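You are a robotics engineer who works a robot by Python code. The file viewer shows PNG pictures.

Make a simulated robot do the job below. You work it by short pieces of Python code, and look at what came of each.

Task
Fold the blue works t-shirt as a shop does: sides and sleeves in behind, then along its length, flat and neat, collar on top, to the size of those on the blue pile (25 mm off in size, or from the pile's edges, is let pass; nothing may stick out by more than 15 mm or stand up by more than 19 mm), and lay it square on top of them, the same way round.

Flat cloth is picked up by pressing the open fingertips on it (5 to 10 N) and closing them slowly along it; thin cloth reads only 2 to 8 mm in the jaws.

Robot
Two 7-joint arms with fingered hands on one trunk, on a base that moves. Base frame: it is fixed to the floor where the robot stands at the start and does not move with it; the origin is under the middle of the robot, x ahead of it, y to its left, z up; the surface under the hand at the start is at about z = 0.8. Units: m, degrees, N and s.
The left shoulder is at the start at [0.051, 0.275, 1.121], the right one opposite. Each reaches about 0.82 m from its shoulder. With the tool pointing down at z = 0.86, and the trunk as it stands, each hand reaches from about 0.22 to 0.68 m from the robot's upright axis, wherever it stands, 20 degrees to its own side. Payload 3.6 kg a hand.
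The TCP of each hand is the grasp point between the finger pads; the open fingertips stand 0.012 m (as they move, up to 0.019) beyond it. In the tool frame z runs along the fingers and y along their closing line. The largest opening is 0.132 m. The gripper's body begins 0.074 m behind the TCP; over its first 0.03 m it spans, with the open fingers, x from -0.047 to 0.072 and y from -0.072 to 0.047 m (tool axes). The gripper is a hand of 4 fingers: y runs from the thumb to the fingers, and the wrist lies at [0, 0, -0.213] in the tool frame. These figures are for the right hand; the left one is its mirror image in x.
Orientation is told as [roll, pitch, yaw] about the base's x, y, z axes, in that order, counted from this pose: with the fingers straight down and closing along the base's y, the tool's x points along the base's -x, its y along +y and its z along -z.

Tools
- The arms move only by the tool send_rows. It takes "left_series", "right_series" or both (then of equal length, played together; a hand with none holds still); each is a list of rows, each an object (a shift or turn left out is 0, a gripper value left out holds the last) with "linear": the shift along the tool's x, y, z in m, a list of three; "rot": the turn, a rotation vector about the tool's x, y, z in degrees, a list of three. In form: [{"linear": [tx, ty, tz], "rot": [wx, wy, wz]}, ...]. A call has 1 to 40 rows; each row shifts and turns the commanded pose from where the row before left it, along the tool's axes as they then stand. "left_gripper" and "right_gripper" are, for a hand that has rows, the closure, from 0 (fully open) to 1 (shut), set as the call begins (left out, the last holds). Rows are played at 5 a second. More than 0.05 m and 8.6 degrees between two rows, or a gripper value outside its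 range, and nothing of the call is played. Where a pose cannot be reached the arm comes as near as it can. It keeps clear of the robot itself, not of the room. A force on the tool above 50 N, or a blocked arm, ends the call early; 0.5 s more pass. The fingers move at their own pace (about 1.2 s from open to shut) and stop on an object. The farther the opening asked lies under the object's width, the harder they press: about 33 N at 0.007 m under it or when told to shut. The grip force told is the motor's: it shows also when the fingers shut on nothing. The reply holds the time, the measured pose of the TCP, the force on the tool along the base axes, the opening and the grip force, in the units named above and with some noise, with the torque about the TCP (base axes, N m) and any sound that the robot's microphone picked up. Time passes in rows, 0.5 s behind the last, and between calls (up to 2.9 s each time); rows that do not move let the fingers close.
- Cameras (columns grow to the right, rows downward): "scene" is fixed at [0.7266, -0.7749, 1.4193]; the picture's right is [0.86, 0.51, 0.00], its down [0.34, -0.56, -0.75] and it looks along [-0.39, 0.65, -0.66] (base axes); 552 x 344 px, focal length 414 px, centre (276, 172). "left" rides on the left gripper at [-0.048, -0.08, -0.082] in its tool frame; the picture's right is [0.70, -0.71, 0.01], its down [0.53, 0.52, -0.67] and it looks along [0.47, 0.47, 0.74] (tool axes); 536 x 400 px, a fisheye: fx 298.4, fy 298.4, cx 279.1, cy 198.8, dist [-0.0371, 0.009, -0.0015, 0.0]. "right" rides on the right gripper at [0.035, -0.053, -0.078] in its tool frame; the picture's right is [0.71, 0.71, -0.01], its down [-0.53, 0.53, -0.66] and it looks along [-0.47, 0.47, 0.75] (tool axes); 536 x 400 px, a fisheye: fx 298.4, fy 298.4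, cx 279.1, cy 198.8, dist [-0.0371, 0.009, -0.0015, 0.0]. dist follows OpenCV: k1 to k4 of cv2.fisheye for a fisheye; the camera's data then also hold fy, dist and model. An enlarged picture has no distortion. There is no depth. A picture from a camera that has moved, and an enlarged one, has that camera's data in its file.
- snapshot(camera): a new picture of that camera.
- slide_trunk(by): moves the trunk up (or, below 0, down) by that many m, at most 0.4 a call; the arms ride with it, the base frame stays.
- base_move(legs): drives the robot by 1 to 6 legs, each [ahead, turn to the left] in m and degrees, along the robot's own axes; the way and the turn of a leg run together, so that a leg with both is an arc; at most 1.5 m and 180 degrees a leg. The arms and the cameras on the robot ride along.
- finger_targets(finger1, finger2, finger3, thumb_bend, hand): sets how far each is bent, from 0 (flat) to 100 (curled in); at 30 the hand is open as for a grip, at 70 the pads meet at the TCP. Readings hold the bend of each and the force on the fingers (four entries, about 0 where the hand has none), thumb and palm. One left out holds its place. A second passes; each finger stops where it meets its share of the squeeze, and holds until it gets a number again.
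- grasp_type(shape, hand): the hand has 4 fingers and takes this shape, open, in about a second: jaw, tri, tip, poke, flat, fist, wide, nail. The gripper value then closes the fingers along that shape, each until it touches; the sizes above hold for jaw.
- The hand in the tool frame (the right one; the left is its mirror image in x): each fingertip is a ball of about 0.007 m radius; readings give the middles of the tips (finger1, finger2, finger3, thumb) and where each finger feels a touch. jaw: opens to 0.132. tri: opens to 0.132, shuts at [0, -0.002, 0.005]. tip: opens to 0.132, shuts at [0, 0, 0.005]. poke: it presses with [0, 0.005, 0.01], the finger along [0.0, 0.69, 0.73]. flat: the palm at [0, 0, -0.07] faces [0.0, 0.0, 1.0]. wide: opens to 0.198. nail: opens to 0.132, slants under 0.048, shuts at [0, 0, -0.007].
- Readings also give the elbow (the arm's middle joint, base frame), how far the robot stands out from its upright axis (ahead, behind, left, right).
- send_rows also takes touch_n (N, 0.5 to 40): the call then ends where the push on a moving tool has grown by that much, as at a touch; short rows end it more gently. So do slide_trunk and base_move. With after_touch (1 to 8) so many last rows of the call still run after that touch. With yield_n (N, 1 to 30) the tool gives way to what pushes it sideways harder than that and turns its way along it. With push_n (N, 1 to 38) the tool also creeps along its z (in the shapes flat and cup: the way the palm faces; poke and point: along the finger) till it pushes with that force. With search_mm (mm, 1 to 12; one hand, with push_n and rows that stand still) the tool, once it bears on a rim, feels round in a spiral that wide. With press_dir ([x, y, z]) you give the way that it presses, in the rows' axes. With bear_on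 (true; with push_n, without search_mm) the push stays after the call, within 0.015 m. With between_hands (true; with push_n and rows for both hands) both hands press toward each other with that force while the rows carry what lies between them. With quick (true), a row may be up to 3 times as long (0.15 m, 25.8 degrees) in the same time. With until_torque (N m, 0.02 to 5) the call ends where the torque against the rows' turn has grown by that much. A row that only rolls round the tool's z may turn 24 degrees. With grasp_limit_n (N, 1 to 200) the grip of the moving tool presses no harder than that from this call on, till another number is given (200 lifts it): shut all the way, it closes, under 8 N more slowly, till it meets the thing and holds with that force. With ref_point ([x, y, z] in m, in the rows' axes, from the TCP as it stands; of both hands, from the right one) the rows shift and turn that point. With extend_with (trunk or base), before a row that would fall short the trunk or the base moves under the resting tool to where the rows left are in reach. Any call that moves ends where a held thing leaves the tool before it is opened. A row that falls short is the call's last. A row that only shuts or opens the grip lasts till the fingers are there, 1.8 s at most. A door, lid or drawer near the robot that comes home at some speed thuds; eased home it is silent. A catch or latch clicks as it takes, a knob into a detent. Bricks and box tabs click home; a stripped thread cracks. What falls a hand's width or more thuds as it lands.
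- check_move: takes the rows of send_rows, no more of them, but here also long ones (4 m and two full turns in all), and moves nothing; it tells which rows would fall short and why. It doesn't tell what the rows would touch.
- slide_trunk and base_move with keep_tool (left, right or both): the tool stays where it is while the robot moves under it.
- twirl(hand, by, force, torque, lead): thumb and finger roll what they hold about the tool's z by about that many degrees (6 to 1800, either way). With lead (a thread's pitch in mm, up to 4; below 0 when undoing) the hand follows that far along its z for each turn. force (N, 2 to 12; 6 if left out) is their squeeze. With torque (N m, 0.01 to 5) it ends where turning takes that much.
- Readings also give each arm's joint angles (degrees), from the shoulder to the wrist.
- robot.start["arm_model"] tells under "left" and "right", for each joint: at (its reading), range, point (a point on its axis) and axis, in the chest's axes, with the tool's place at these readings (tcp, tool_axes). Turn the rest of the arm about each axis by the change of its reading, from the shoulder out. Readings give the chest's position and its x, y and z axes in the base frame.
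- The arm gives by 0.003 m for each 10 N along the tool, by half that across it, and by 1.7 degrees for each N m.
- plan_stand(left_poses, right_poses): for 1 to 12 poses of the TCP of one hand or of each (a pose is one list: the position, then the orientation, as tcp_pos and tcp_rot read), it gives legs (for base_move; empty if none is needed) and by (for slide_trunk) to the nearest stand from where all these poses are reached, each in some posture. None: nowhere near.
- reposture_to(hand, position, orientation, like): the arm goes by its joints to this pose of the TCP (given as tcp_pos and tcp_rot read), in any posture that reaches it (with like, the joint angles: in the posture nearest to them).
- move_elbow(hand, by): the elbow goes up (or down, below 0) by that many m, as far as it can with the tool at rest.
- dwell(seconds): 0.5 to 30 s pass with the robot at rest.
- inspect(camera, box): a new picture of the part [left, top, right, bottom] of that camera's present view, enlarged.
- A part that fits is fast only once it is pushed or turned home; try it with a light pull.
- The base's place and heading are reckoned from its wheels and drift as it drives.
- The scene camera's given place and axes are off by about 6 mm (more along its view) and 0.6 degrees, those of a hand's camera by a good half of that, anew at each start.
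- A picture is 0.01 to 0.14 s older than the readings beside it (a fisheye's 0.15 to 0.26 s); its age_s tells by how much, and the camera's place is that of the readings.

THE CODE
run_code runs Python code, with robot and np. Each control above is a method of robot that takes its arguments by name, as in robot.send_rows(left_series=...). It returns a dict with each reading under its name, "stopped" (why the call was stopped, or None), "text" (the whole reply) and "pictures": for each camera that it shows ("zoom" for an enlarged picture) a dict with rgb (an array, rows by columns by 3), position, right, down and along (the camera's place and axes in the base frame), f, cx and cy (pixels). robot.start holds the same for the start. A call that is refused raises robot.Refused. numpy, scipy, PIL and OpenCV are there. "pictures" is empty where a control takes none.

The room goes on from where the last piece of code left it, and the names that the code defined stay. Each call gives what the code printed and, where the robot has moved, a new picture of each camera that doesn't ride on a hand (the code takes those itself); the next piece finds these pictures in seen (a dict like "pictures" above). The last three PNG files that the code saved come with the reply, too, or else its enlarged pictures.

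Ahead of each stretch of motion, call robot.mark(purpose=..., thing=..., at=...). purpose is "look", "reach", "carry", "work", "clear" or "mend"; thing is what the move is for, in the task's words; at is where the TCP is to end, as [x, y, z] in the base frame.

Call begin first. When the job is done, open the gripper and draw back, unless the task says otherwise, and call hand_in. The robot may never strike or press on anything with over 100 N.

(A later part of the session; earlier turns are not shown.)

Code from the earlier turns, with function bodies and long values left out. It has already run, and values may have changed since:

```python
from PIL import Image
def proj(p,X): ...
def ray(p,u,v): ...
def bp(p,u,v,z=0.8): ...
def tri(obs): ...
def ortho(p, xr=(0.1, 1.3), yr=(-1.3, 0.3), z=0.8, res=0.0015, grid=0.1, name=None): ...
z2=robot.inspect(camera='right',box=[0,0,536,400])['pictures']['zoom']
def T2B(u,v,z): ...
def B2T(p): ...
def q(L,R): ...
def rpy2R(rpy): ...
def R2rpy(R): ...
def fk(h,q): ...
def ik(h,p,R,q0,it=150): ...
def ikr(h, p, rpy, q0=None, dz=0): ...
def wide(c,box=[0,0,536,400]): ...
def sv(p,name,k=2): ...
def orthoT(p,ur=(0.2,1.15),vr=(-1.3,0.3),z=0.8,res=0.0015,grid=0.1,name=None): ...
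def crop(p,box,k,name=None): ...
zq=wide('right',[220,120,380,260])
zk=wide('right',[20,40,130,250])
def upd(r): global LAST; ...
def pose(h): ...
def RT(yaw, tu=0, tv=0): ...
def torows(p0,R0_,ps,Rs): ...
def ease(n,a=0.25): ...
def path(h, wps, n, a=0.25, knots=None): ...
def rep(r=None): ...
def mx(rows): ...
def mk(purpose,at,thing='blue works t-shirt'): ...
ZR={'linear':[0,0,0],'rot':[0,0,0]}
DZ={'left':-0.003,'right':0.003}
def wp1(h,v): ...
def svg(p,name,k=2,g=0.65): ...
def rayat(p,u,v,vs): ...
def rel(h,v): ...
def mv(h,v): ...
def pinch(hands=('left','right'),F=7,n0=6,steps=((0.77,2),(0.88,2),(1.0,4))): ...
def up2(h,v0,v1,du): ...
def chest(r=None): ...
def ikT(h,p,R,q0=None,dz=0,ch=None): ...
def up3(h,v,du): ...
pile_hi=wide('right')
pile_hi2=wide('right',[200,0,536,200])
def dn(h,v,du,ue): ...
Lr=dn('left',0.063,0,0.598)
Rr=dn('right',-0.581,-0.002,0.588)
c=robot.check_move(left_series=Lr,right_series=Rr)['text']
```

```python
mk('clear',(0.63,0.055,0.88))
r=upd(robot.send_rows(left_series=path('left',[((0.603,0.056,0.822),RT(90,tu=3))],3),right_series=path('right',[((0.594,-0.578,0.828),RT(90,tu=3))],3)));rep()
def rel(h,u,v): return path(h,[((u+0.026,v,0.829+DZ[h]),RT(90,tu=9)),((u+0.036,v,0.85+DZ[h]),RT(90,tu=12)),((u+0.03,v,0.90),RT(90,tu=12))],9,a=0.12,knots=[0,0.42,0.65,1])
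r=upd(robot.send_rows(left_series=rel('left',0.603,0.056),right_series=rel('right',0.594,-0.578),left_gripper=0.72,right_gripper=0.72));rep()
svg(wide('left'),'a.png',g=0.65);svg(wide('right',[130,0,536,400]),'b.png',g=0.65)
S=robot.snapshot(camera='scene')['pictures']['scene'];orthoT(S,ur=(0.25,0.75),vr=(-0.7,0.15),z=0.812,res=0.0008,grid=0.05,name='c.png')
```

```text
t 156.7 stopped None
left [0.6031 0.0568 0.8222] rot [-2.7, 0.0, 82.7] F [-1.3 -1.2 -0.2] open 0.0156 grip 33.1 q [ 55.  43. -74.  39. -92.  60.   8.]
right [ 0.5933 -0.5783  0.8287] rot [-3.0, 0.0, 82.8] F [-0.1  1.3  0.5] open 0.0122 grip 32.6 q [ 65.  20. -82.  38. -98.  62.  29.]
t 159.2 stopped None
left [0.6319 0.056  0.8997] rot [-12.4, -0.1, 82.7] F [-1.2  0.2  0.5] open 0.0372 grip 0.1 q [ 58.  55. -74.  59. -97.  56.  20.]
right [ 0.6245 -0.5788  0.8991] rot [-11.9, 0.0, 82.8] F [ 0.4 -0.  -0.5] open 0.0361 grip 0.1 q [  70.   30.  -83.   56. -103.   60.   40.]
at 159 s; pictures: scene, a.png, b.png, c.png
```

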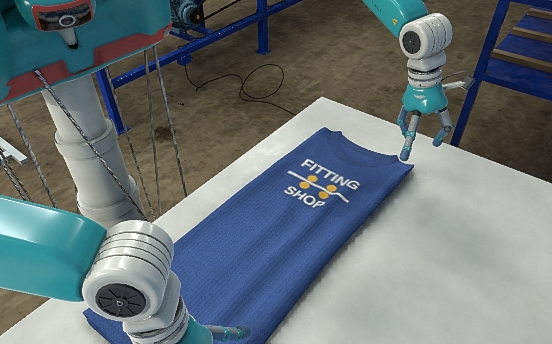

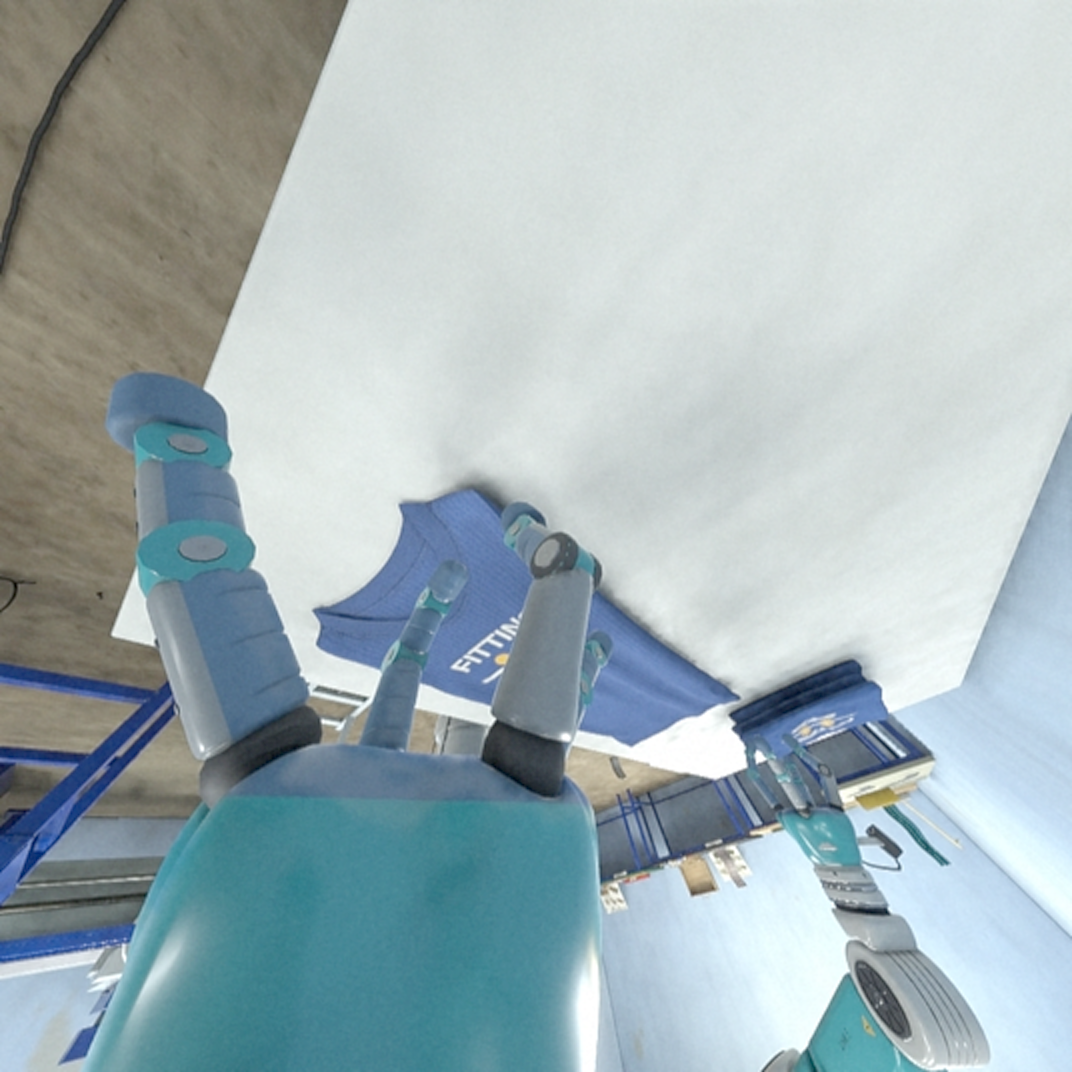

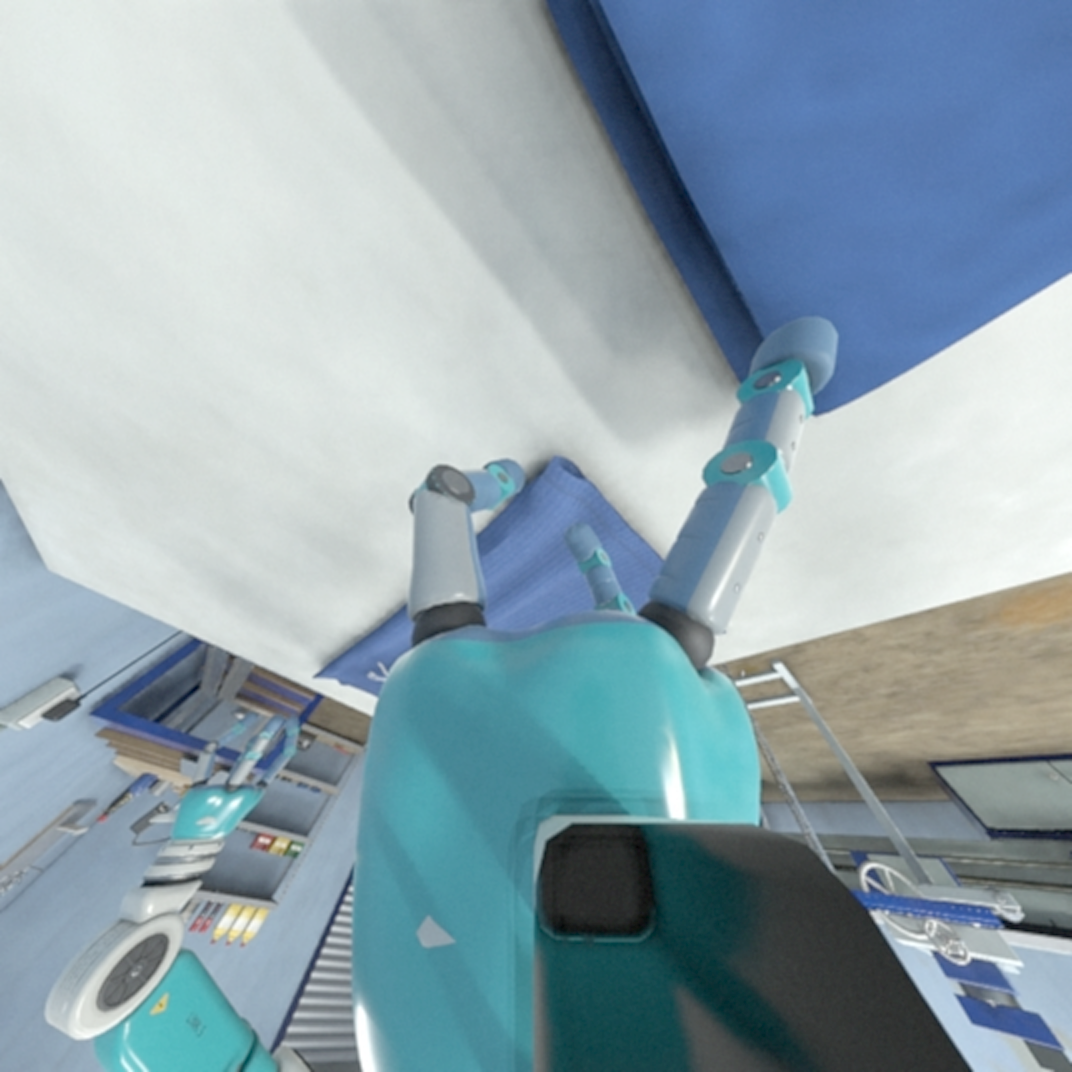

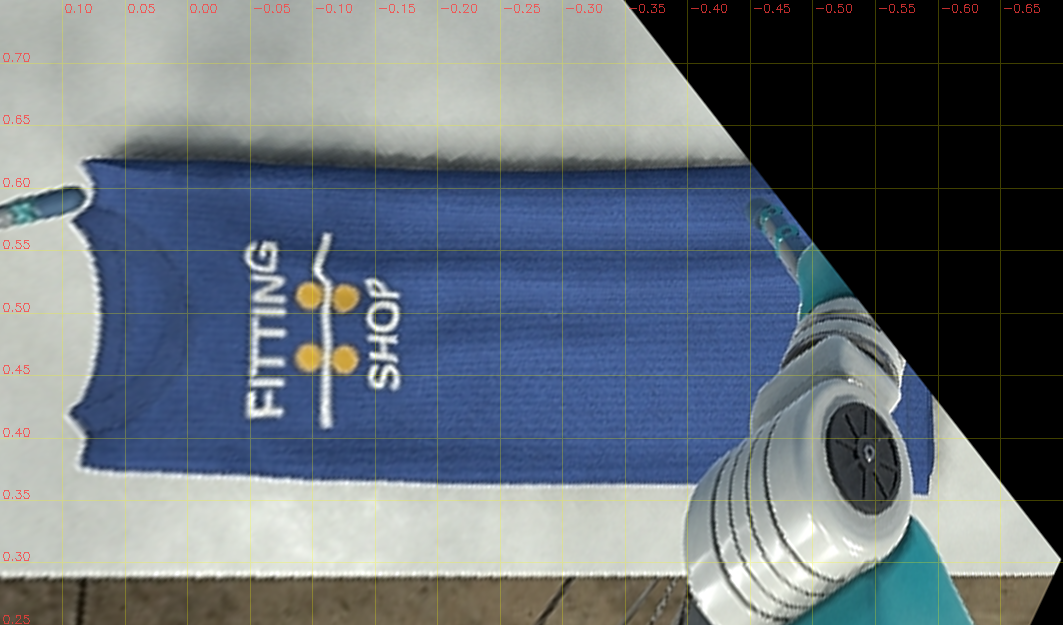

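```python
svg(pile_hi2,'a.png',g=0.7)
orthoT(pile_hi,ur=(0.48,0.92),vr=(-1.12,-0.62),z=0.852,res=0.0005,grid=0.02,name='b.png');print(B2T(pile_hi['position']))
for nm,obs in dict(nearfold=[(pile_hi,635/2,374/2),(zq,417/2,617/2),(z2,32,66/5)],colnear=[(pile_hi,857/2,106/2),(zk,442/2,350/2)],farfold=[(pile_hi,548/2,242/2),(z2,140/5,938/5)]).items():
    X,e=tri(obs);print(nm,B2T(X).round(4),e)
```

```text
[ 0.65636657 -0.6342366   1.4624    ]
nearfold [ 0.5616 -0.7052  0.8457] [array([-0.4,  4. ]), array([-22.8,  -9.8]), array([-2.8,  6.1])]
colnear [ 0.6277 -1.0608  0.8379] [array([-5.2,  5.6]), array([-22.7,  -5.5])]
farfold [ 0.835  -0.7158  0.8319] [array([-0.3,  0.1]), array([-0.7, -0.7])]
at 159 s; pictures: a.png, b.png
```

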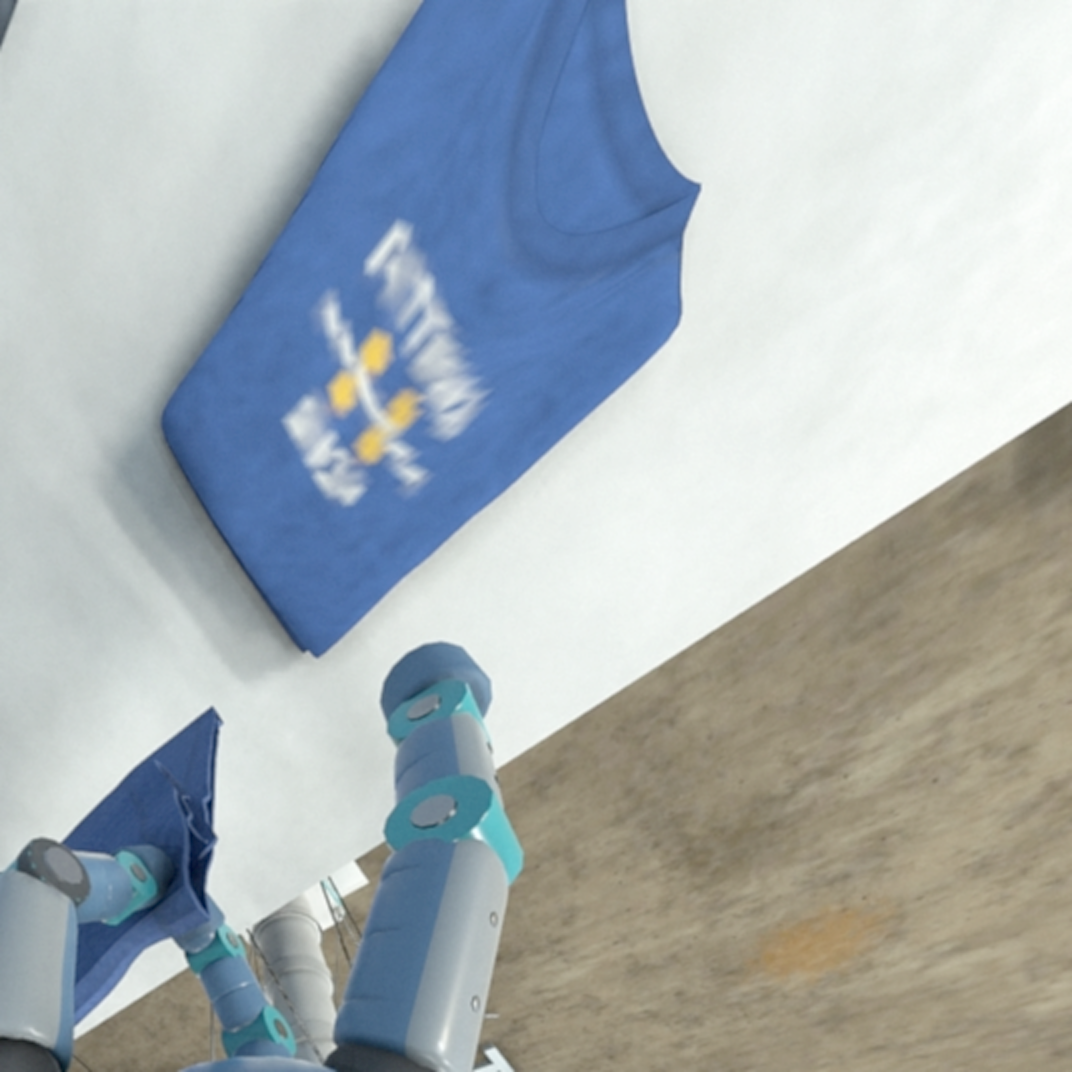

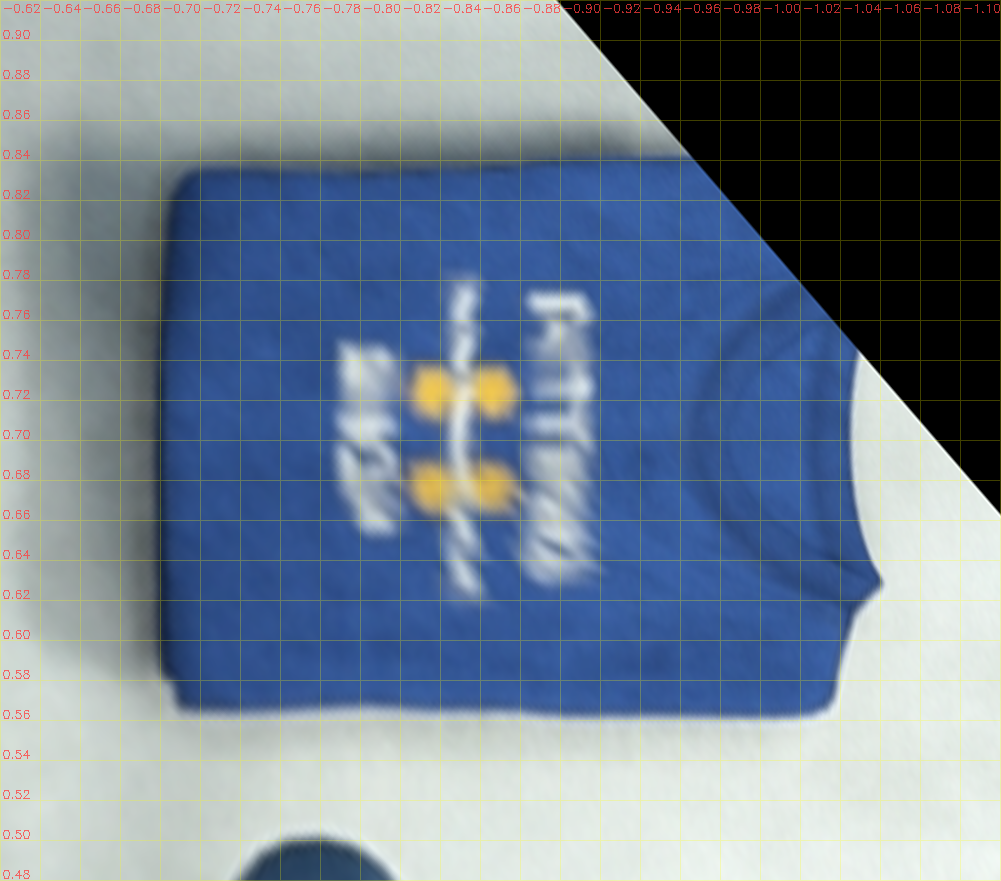

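```python
wl=wide('left',[120,60,420,330]);wr=wide('right',[160,60,460,330])
a=orthoT(wl,ur=(0.52,0.68),vr=(-0.03,0.13),z=0.806,res=0.0003,grid=0.02);b=orthoT(wr,ur=(0.52,0.68),vr=(-0.66,-0.50),z=0.812,res=0.0003,grid=0.02)
Image.fromarray((255*(np.hstack([a,b])/255)**0.7).astype(np.uint8)).save('a.png')
svg(wide('scene',[330,130,440,200]),'b.png');svg(wide('right',[230,110,350,230]),'c.png')
```

```text
at 159 s; pictures: a.png, b.png, c.png
```

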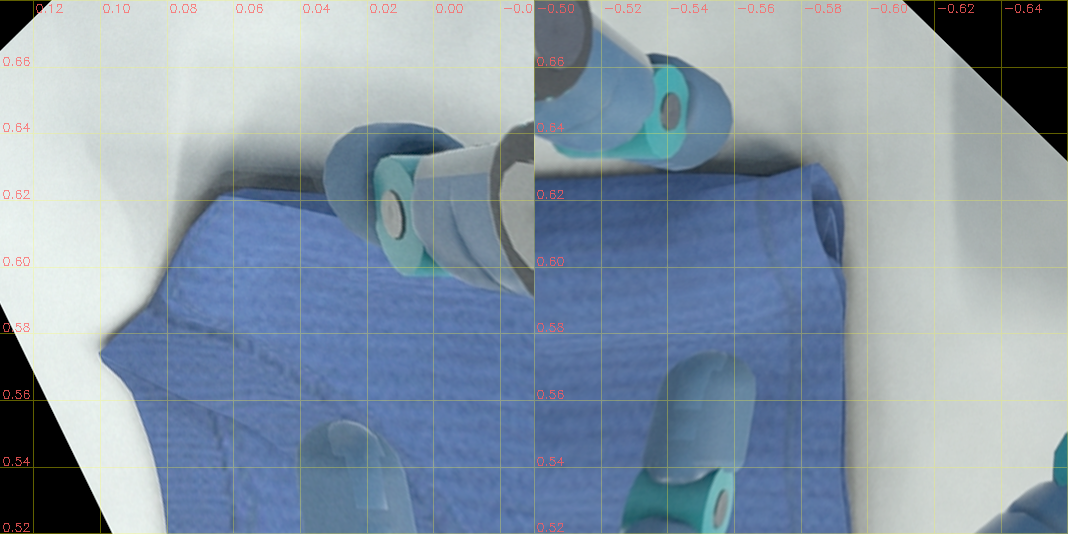

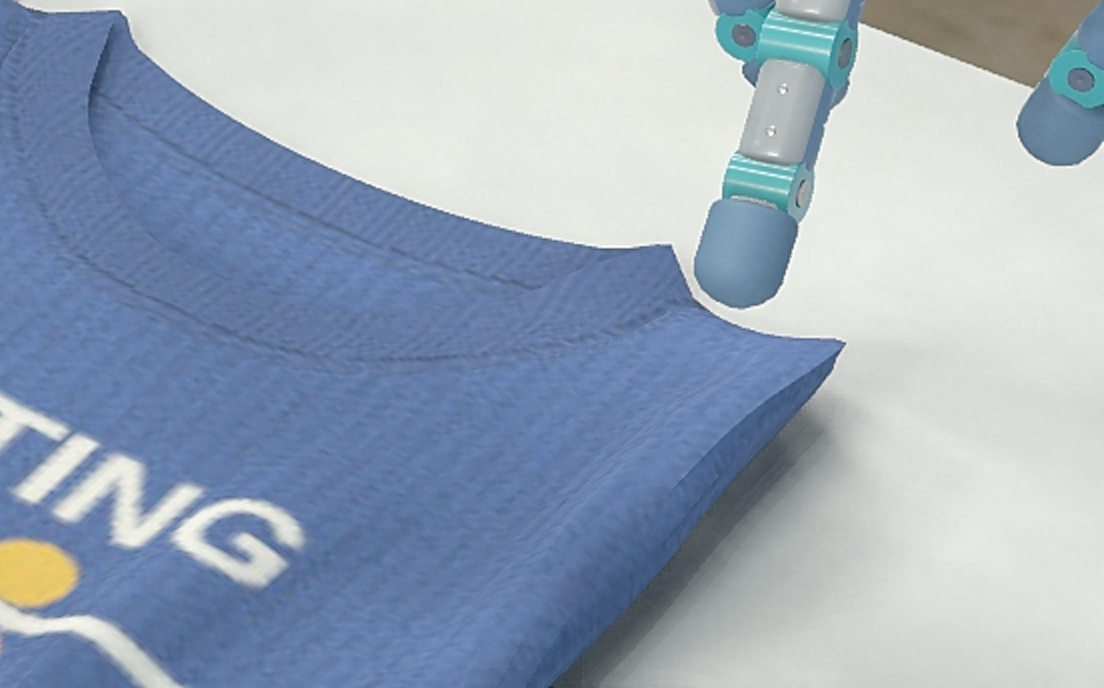

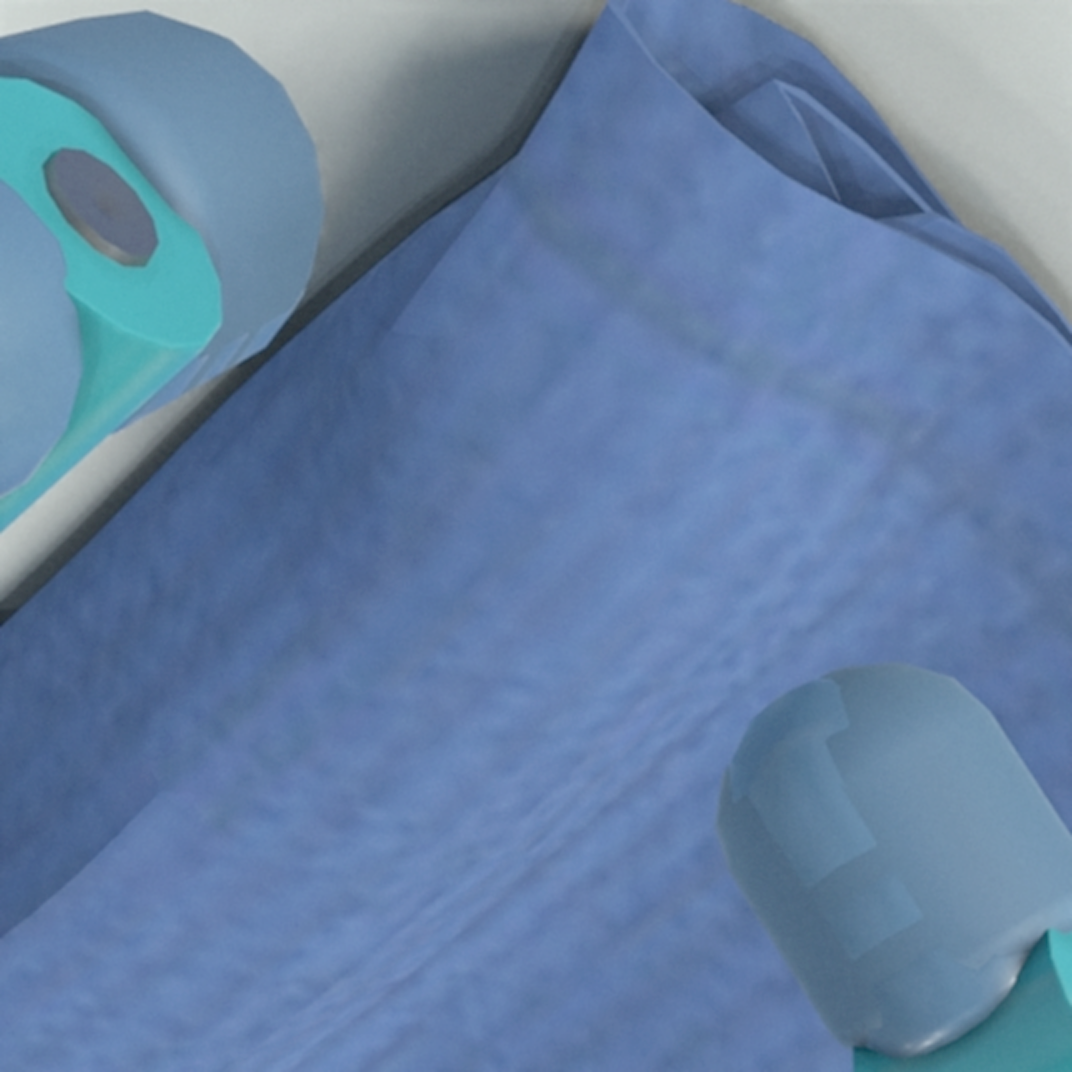

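```python
print(ikT('left',(0.622,0.052,0.81),RT(90),dz=-0.12),ikT('right',(0.624,-0.572,0.817),RT(90),dz=-0.12),ikT('left',(0.34,0.06,1.11),RT(90),dz=-0.12))
mk('mend',(0.621,0.052,0.812))
r=upd(robot.slide_trunk(by=-0.12,keep_tool='both'));rep()
Lr=path('left',[((0.622,0.052,0.86),RT(90,tu=2)),((0.620,0.052,0.818),RT(90))],7);Rr=path('right',[((0.625,-0.572,0.865),RT(90,tu=2)),((0.624,-0.572,0.826),RT(90))],7)
r=upd(robot.send_rows(left_series=Lr,right_series=Rr,left_gripper=0.67,right_gripper=0.67));rep()
svg(wide('left',[120,60,420,330]),'a.png');svg(wide('right',[160,20,440,300]),'b.png')
```

```text
(array([ 67.,  50., -82.,  47., -83.,  70.,  12.]), 0.0, 0.0, array([0.35, 0.08, 1.12])) (array([ 77.,  22., -86.,  36., -85.,  72.,  26.]), 0.0, 0.0, array([ 0.36, -0.66,  1.11])) (array([ 58., 114., -40., 126., -62.,  93.,  37.]), 0.0, 0.0, array([0.1 , 0.21, 1.3 ]))
t 161.6 stopped None
left [0.6323 0.0555 0.9005] rot [-12.4, -0.2, 82.7] F [-0.8  0.2 -0.4] open 0.0372 grip 0.2 q [ 67.  66. -72.  73. -94.  68.  25.]
right [ 0.6245 -0.5783  0.9006] rot [-11.9, -0.1, 82.7] F [ 0.5 -0.  -0.2] open 0.0361 grip 0.0 q [ 80.  40. -80.  70. -98.  71.  45.]
t 163.5 stopped None
left [0.62   0.0521 0.8169] rot [0.1, 0.2, 82.8] F [-1.  -0.   0.6] open 0.0433 grip 0.0 q [ 65.  52. -74.  52. -89.  72.  14.]
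right [ 0.624  -0.5728  0.8253] rot [-0.1, 0.3, 82.8] F [0.4 0.1 0.2] open 0.0418 grip 0.0 q [ 77.  24. -80.  41. -91.  75.  29.]
at 164 s; pictures: scene, a.png, b.png
```

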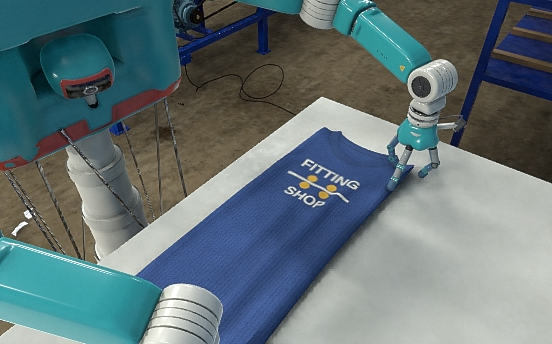

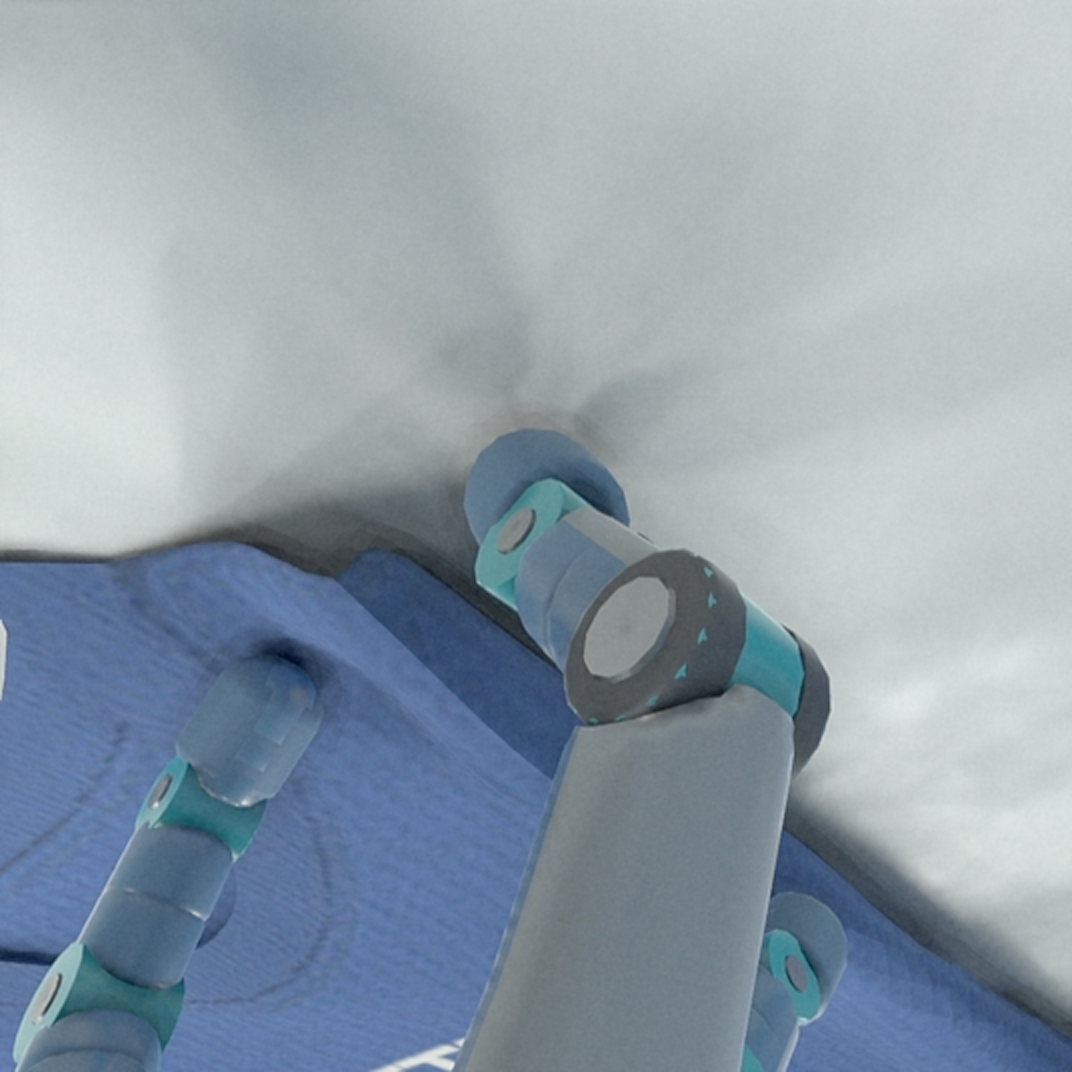

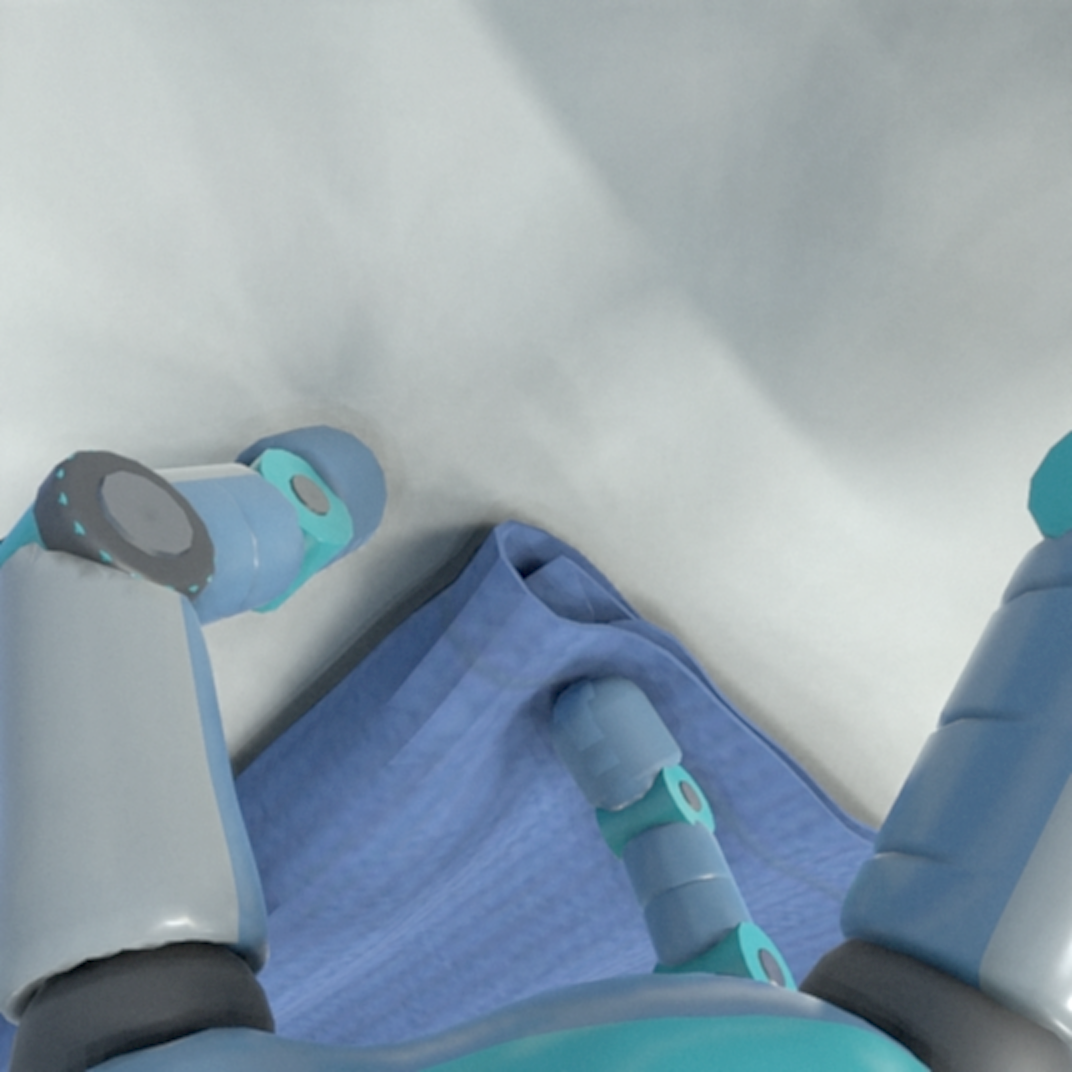

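```python
pinch(F=8,n0=5)
svg(wide('left',[120,60,420,330]),'a.png');svg(wide('right',[160,20,440,300]),'b.png');svg(wide('scene',[330,130,460,215]),'c.png')
```

```text
t 164.8 stopped None
left [0.6193 0.0521 0.8109] rot [0.2, 0.2, 82.9] F [-2.1  0.6  8.4] open 0.0448 grip 0.2 q [ 64.  51. -74.  50. -89.  72.  13.]
right [ 0.6232 -0.5727  0.821 ] rot [0.1, 0.2, 82.7] F [-0.7  0.2  9.1] open 0.0429 grip 0.1 q [ 76.  23. -80.  39. -91.  75.  28.]
t 169.9 stopped None
left [0.62   0.0516 0.8075] rot [-0.2, 0.4, 82.9] F [-0.9  0.2  7.3] open 0.0144 grip 33.2 q [ 64.  51. -74.  50. -90.  72.  13.]
right [ 0.6245 -0.5724  0.8175] rot [-0.4, 0.2, 82.8] F [0.9 0.  6.9] open 0.0141 grip 33.0 q [ 76.  23. -80.  39. -91.  74.  28.]
at 170 s; pictures: scene, a.png, b.png, c.png
```

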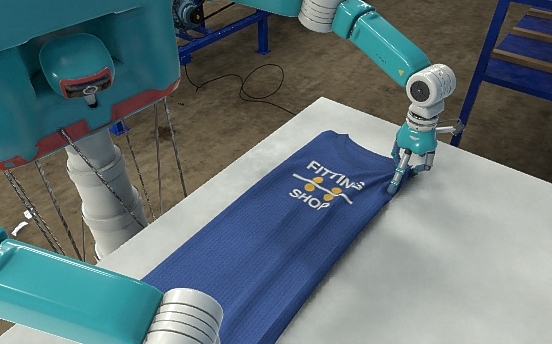

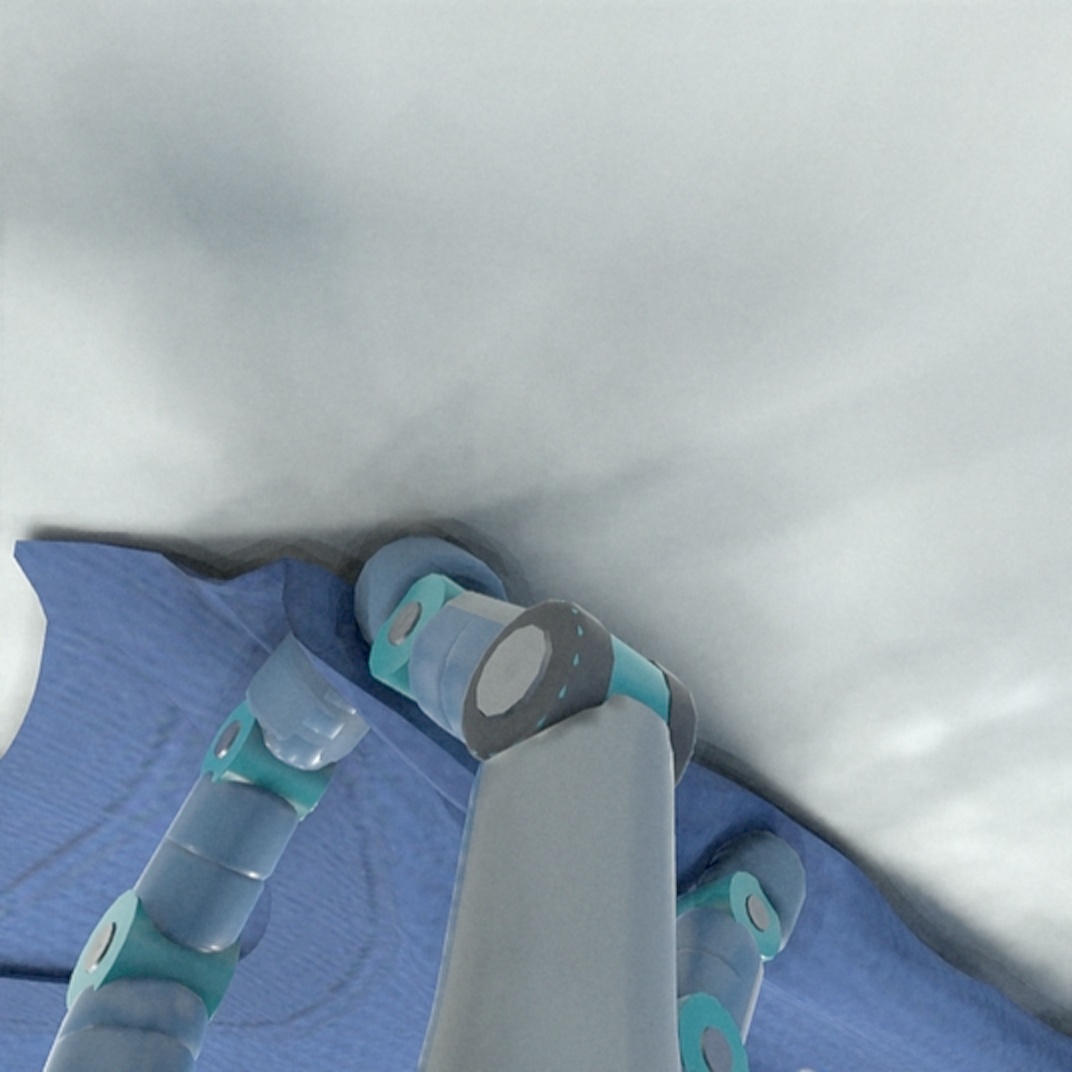

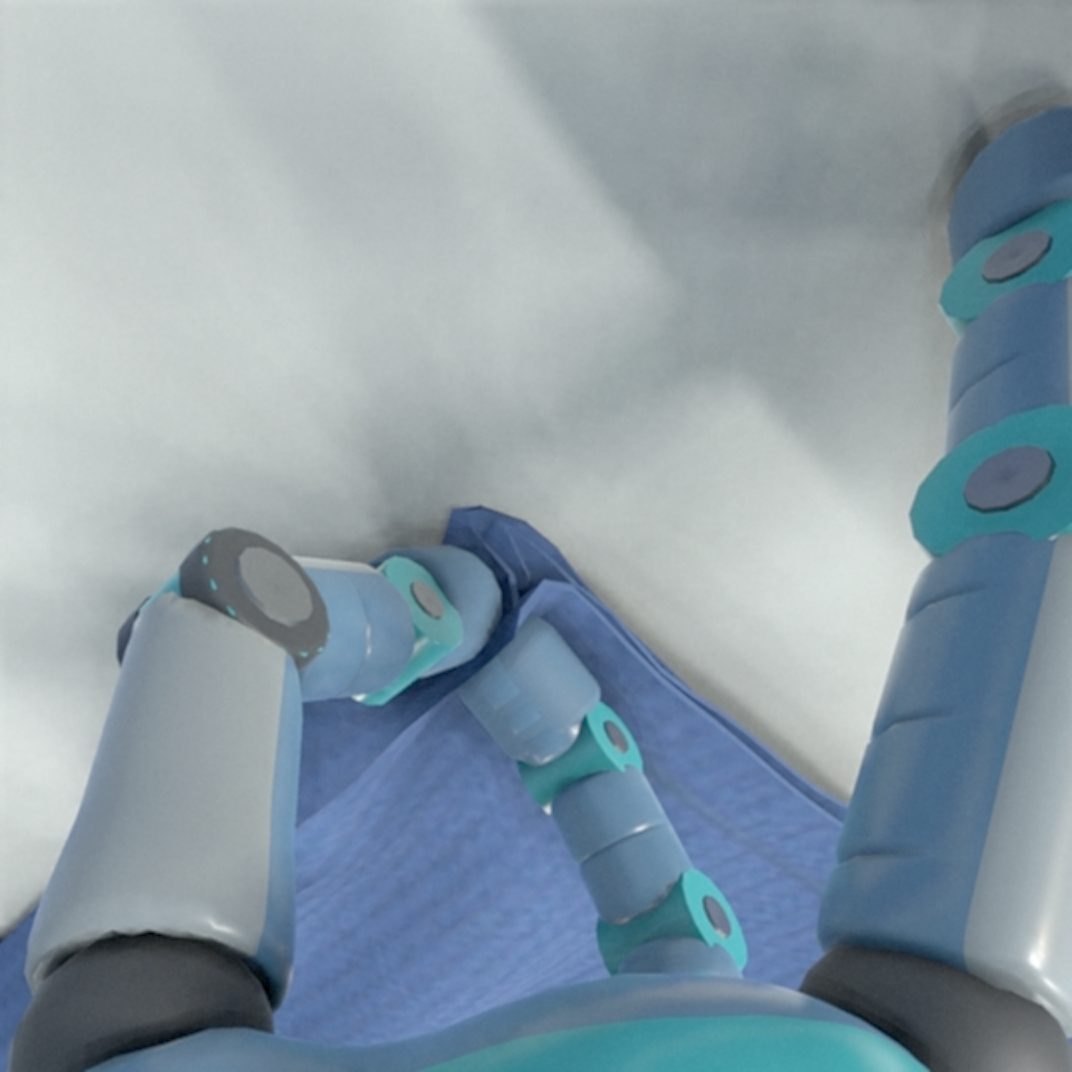

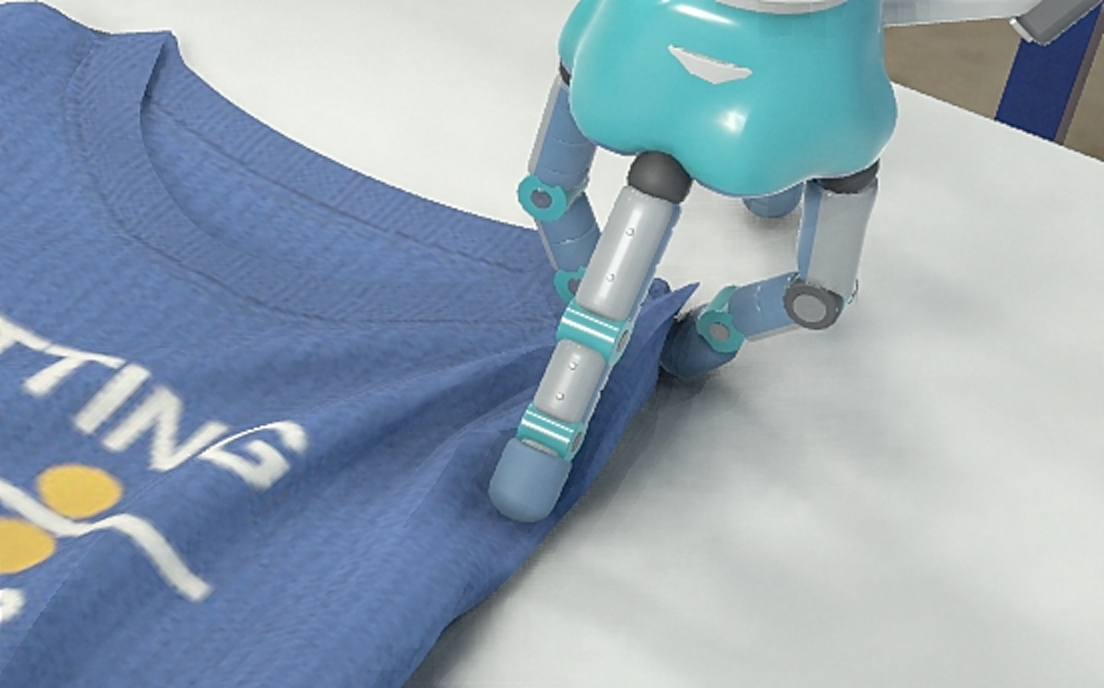

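```python
mk('mend',(0.42,0.058,1.09))
def up4(h,v0,v1,du): return path(h,[((0.60+du,v0,0.86+DZ[h]),RT(90)),((0.53+du,v1,0.975+DZ[h]),RT(90)),((0.425+du,v1,1.09+DZ[h]),RT(90))],18,a=0.2)
r=upd(robot.send_rows(left_series=up4('left',0.054,0.059,0)+[ZR]*2,right_series=up4('right',-0.575,-0.579,0.002)+[ZR]*2));rep()
S=robot.snapshot(camera='scene')['pictures']['scene'];svg(S,'a.png',g=0.6);orthoT(S,ur=(0.25,0.75),vr=(-0.7,0.15),z=0.805,res=0.0008,grid=0.05,name='b.png');svg(wide('scene',[0,150,200,344]),'c.png',g=0.55)
```

```text
t 174.5 stopped None
left [0.4258 0.0586 1.0837] rot [0.3, -0.4, 82.9] F [-0.4 -0.3 -0.3] open 0.0144 grip 33.2 q [ 76.  98. -61. 113. -72.  94.  38.]
right [ 0.4279 -0.5792  1.0898] rot [0.5, -0.2, 82.8] F [ 0.6  0.8 -0.8] open 0.0137 grip 32.8 q [ 93.  63. -67. 111. -73.  96.  67.]
at 176 s; pictures: scene, a.png, b.png, c.png
```

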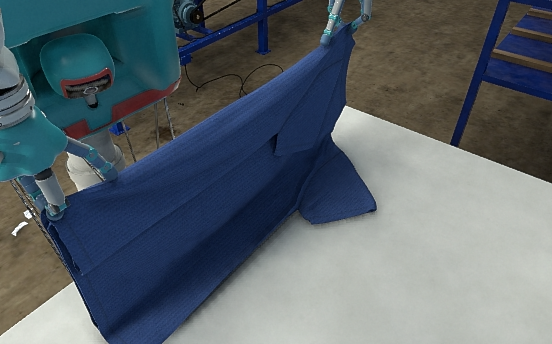

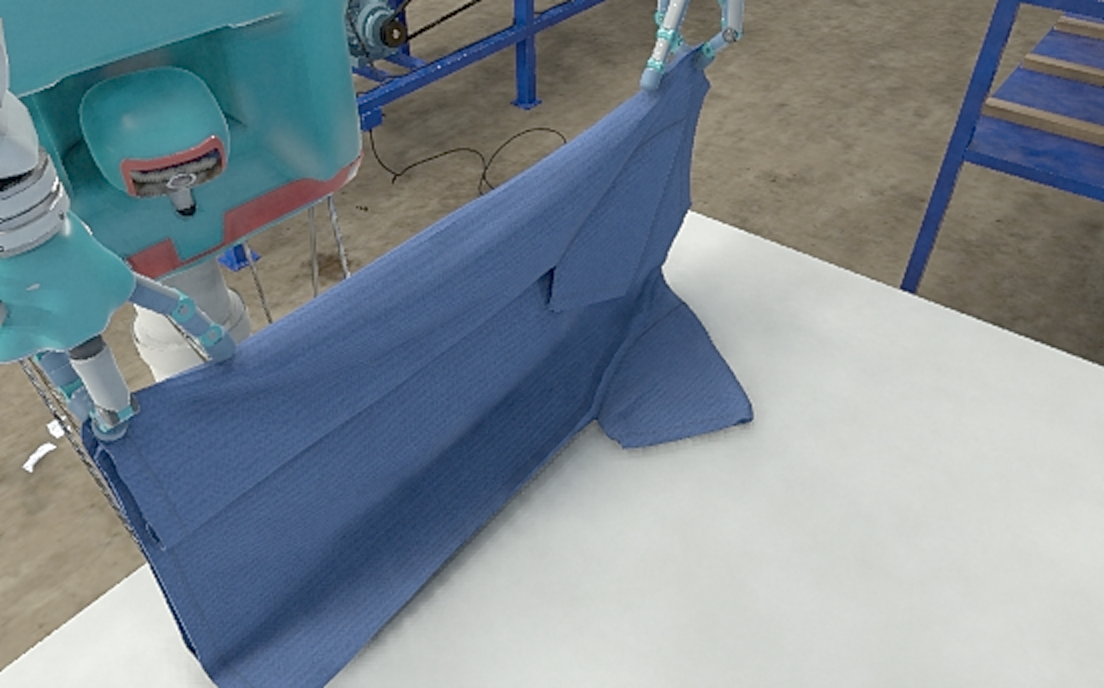

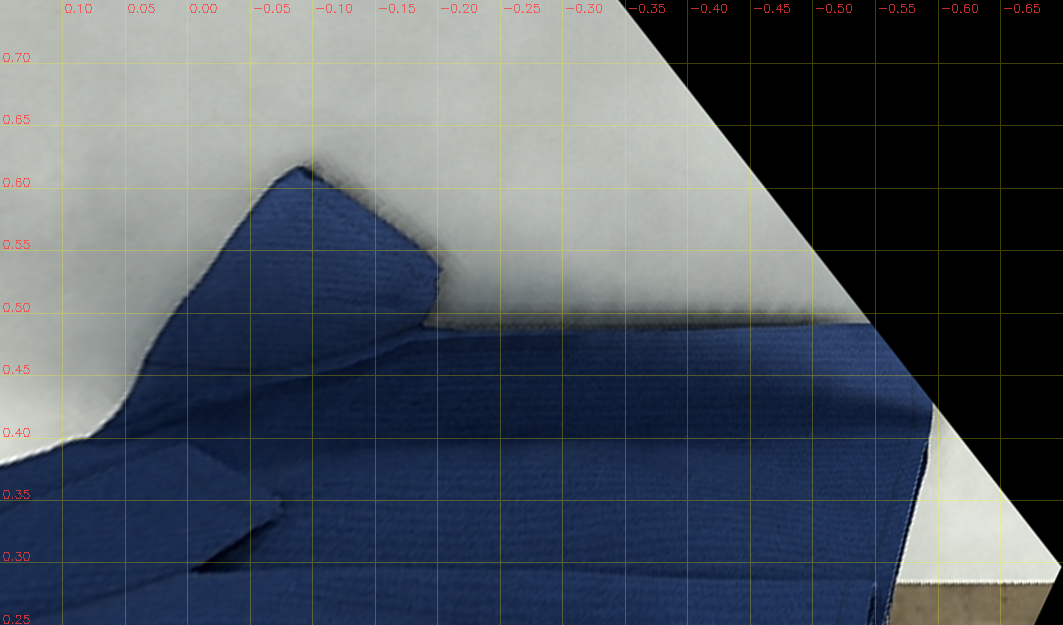

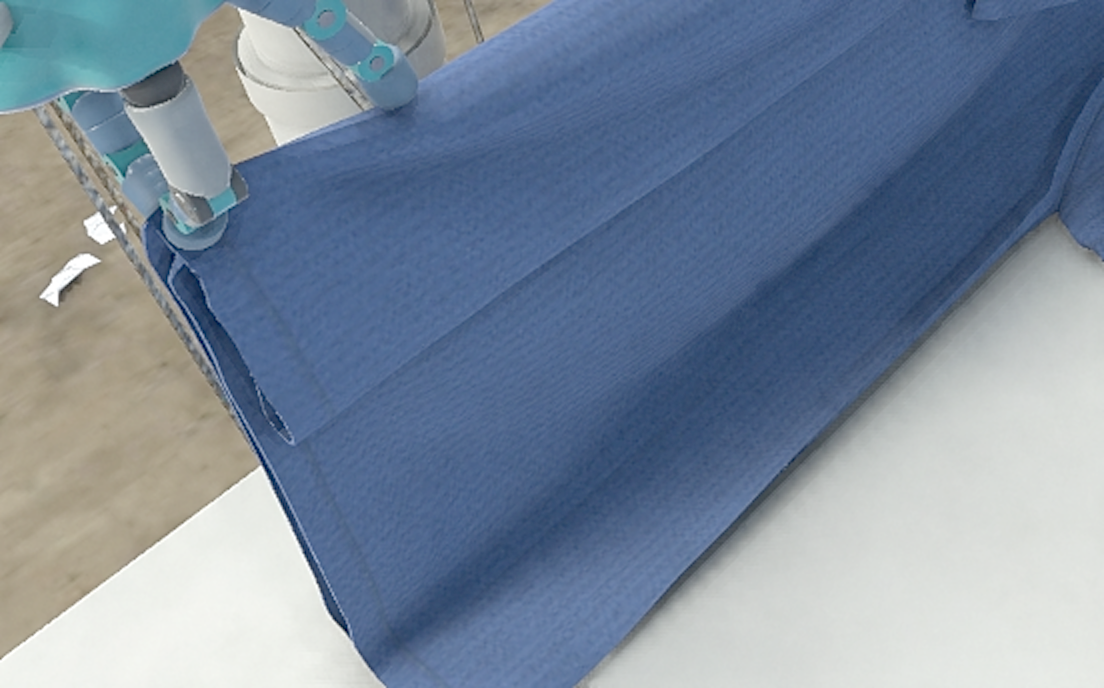

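```python
mk('mend',(0.426,0.067,1.087))
r=upd(robot.send_rows(left_series=path('left',[((0.426,0.068,1.085),RT(90))],3)+[ZR]*2,right_series=path('right',[((0.428,-0.582,1.091),RT(90))],3)+[ZR]*2));rep()
r=upd(robot.base_move(legs=[[0.08,3.0]],keep_tool='both'));rep();print(r['robot x, y, heading'],B2T(np.r_[r['robot x, y, heading'][:2],0]),r['text'][-300:])
S=robot.snapshot(camera='scene')['pictures']['scene'];svg(S,'a.png',g=0.6);orthoT(S,ur=(0.25,0.75),vr=(-0.7,0.15),z=0.805,res=0.0008,grid=0.05,name='b.png')
```

```text
t 176.6 stopped None
left [0.4264 0.0676 1.0845] rot [0.1, 0.1, 82.9] F [-0.9 -1.1 -0.8] open 0.0144 grip 32.9 q [ 75. 100. -61. 112. -72.  94.  35.]
right [ 0.4286 -0.5818  1.0909] rot [-0.1, 0.1, 82.8] F [ 0.4  1.7 -0.7] open 0.0137 grip 32.8 q [ 93.  63. -67. 112. -73.  96.  67.]
t 179.3 stopped None
left [0.4268 0.0676 1.0851] rot [-0.1, 0.3, 82.7] F [-0.8 -1.5 -0.6] open 0.0144 grip 33.1 q [ 74. 109. -59. 125. -68.  90.  36.]
right [ 0.4275 -0.5822  1.0907] rot [-0.3, -0.1, 82.8] F [ 0.2  1.5 -0.5] open 0.0137 grip 32.9 q [ 93.  73. -63. 132. -67.  93.  81.]
[0.065, -0.3689, -7.3] [ 0.11072289 -0.35784445  0.        ] 80.9]
right_elbow: [0.244, -0.8988, 1.279]
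trunk travel left (down, up): [-0.446, 0.229]
robot x, y, heading: [0.065, -0.3689, -7.3]
stands out: [0.39, 0.25, 0.65, 0.57]
chest position: [0.0717, -0.3704, 1.1692]
chest axes: [[0.9917, -0.1264, -0.0222], [0.1265, 0.992, 0.0], [0.022, -0.0028, 0.9998]]
at 180 s; pictures: scene, a.png, b.png
```

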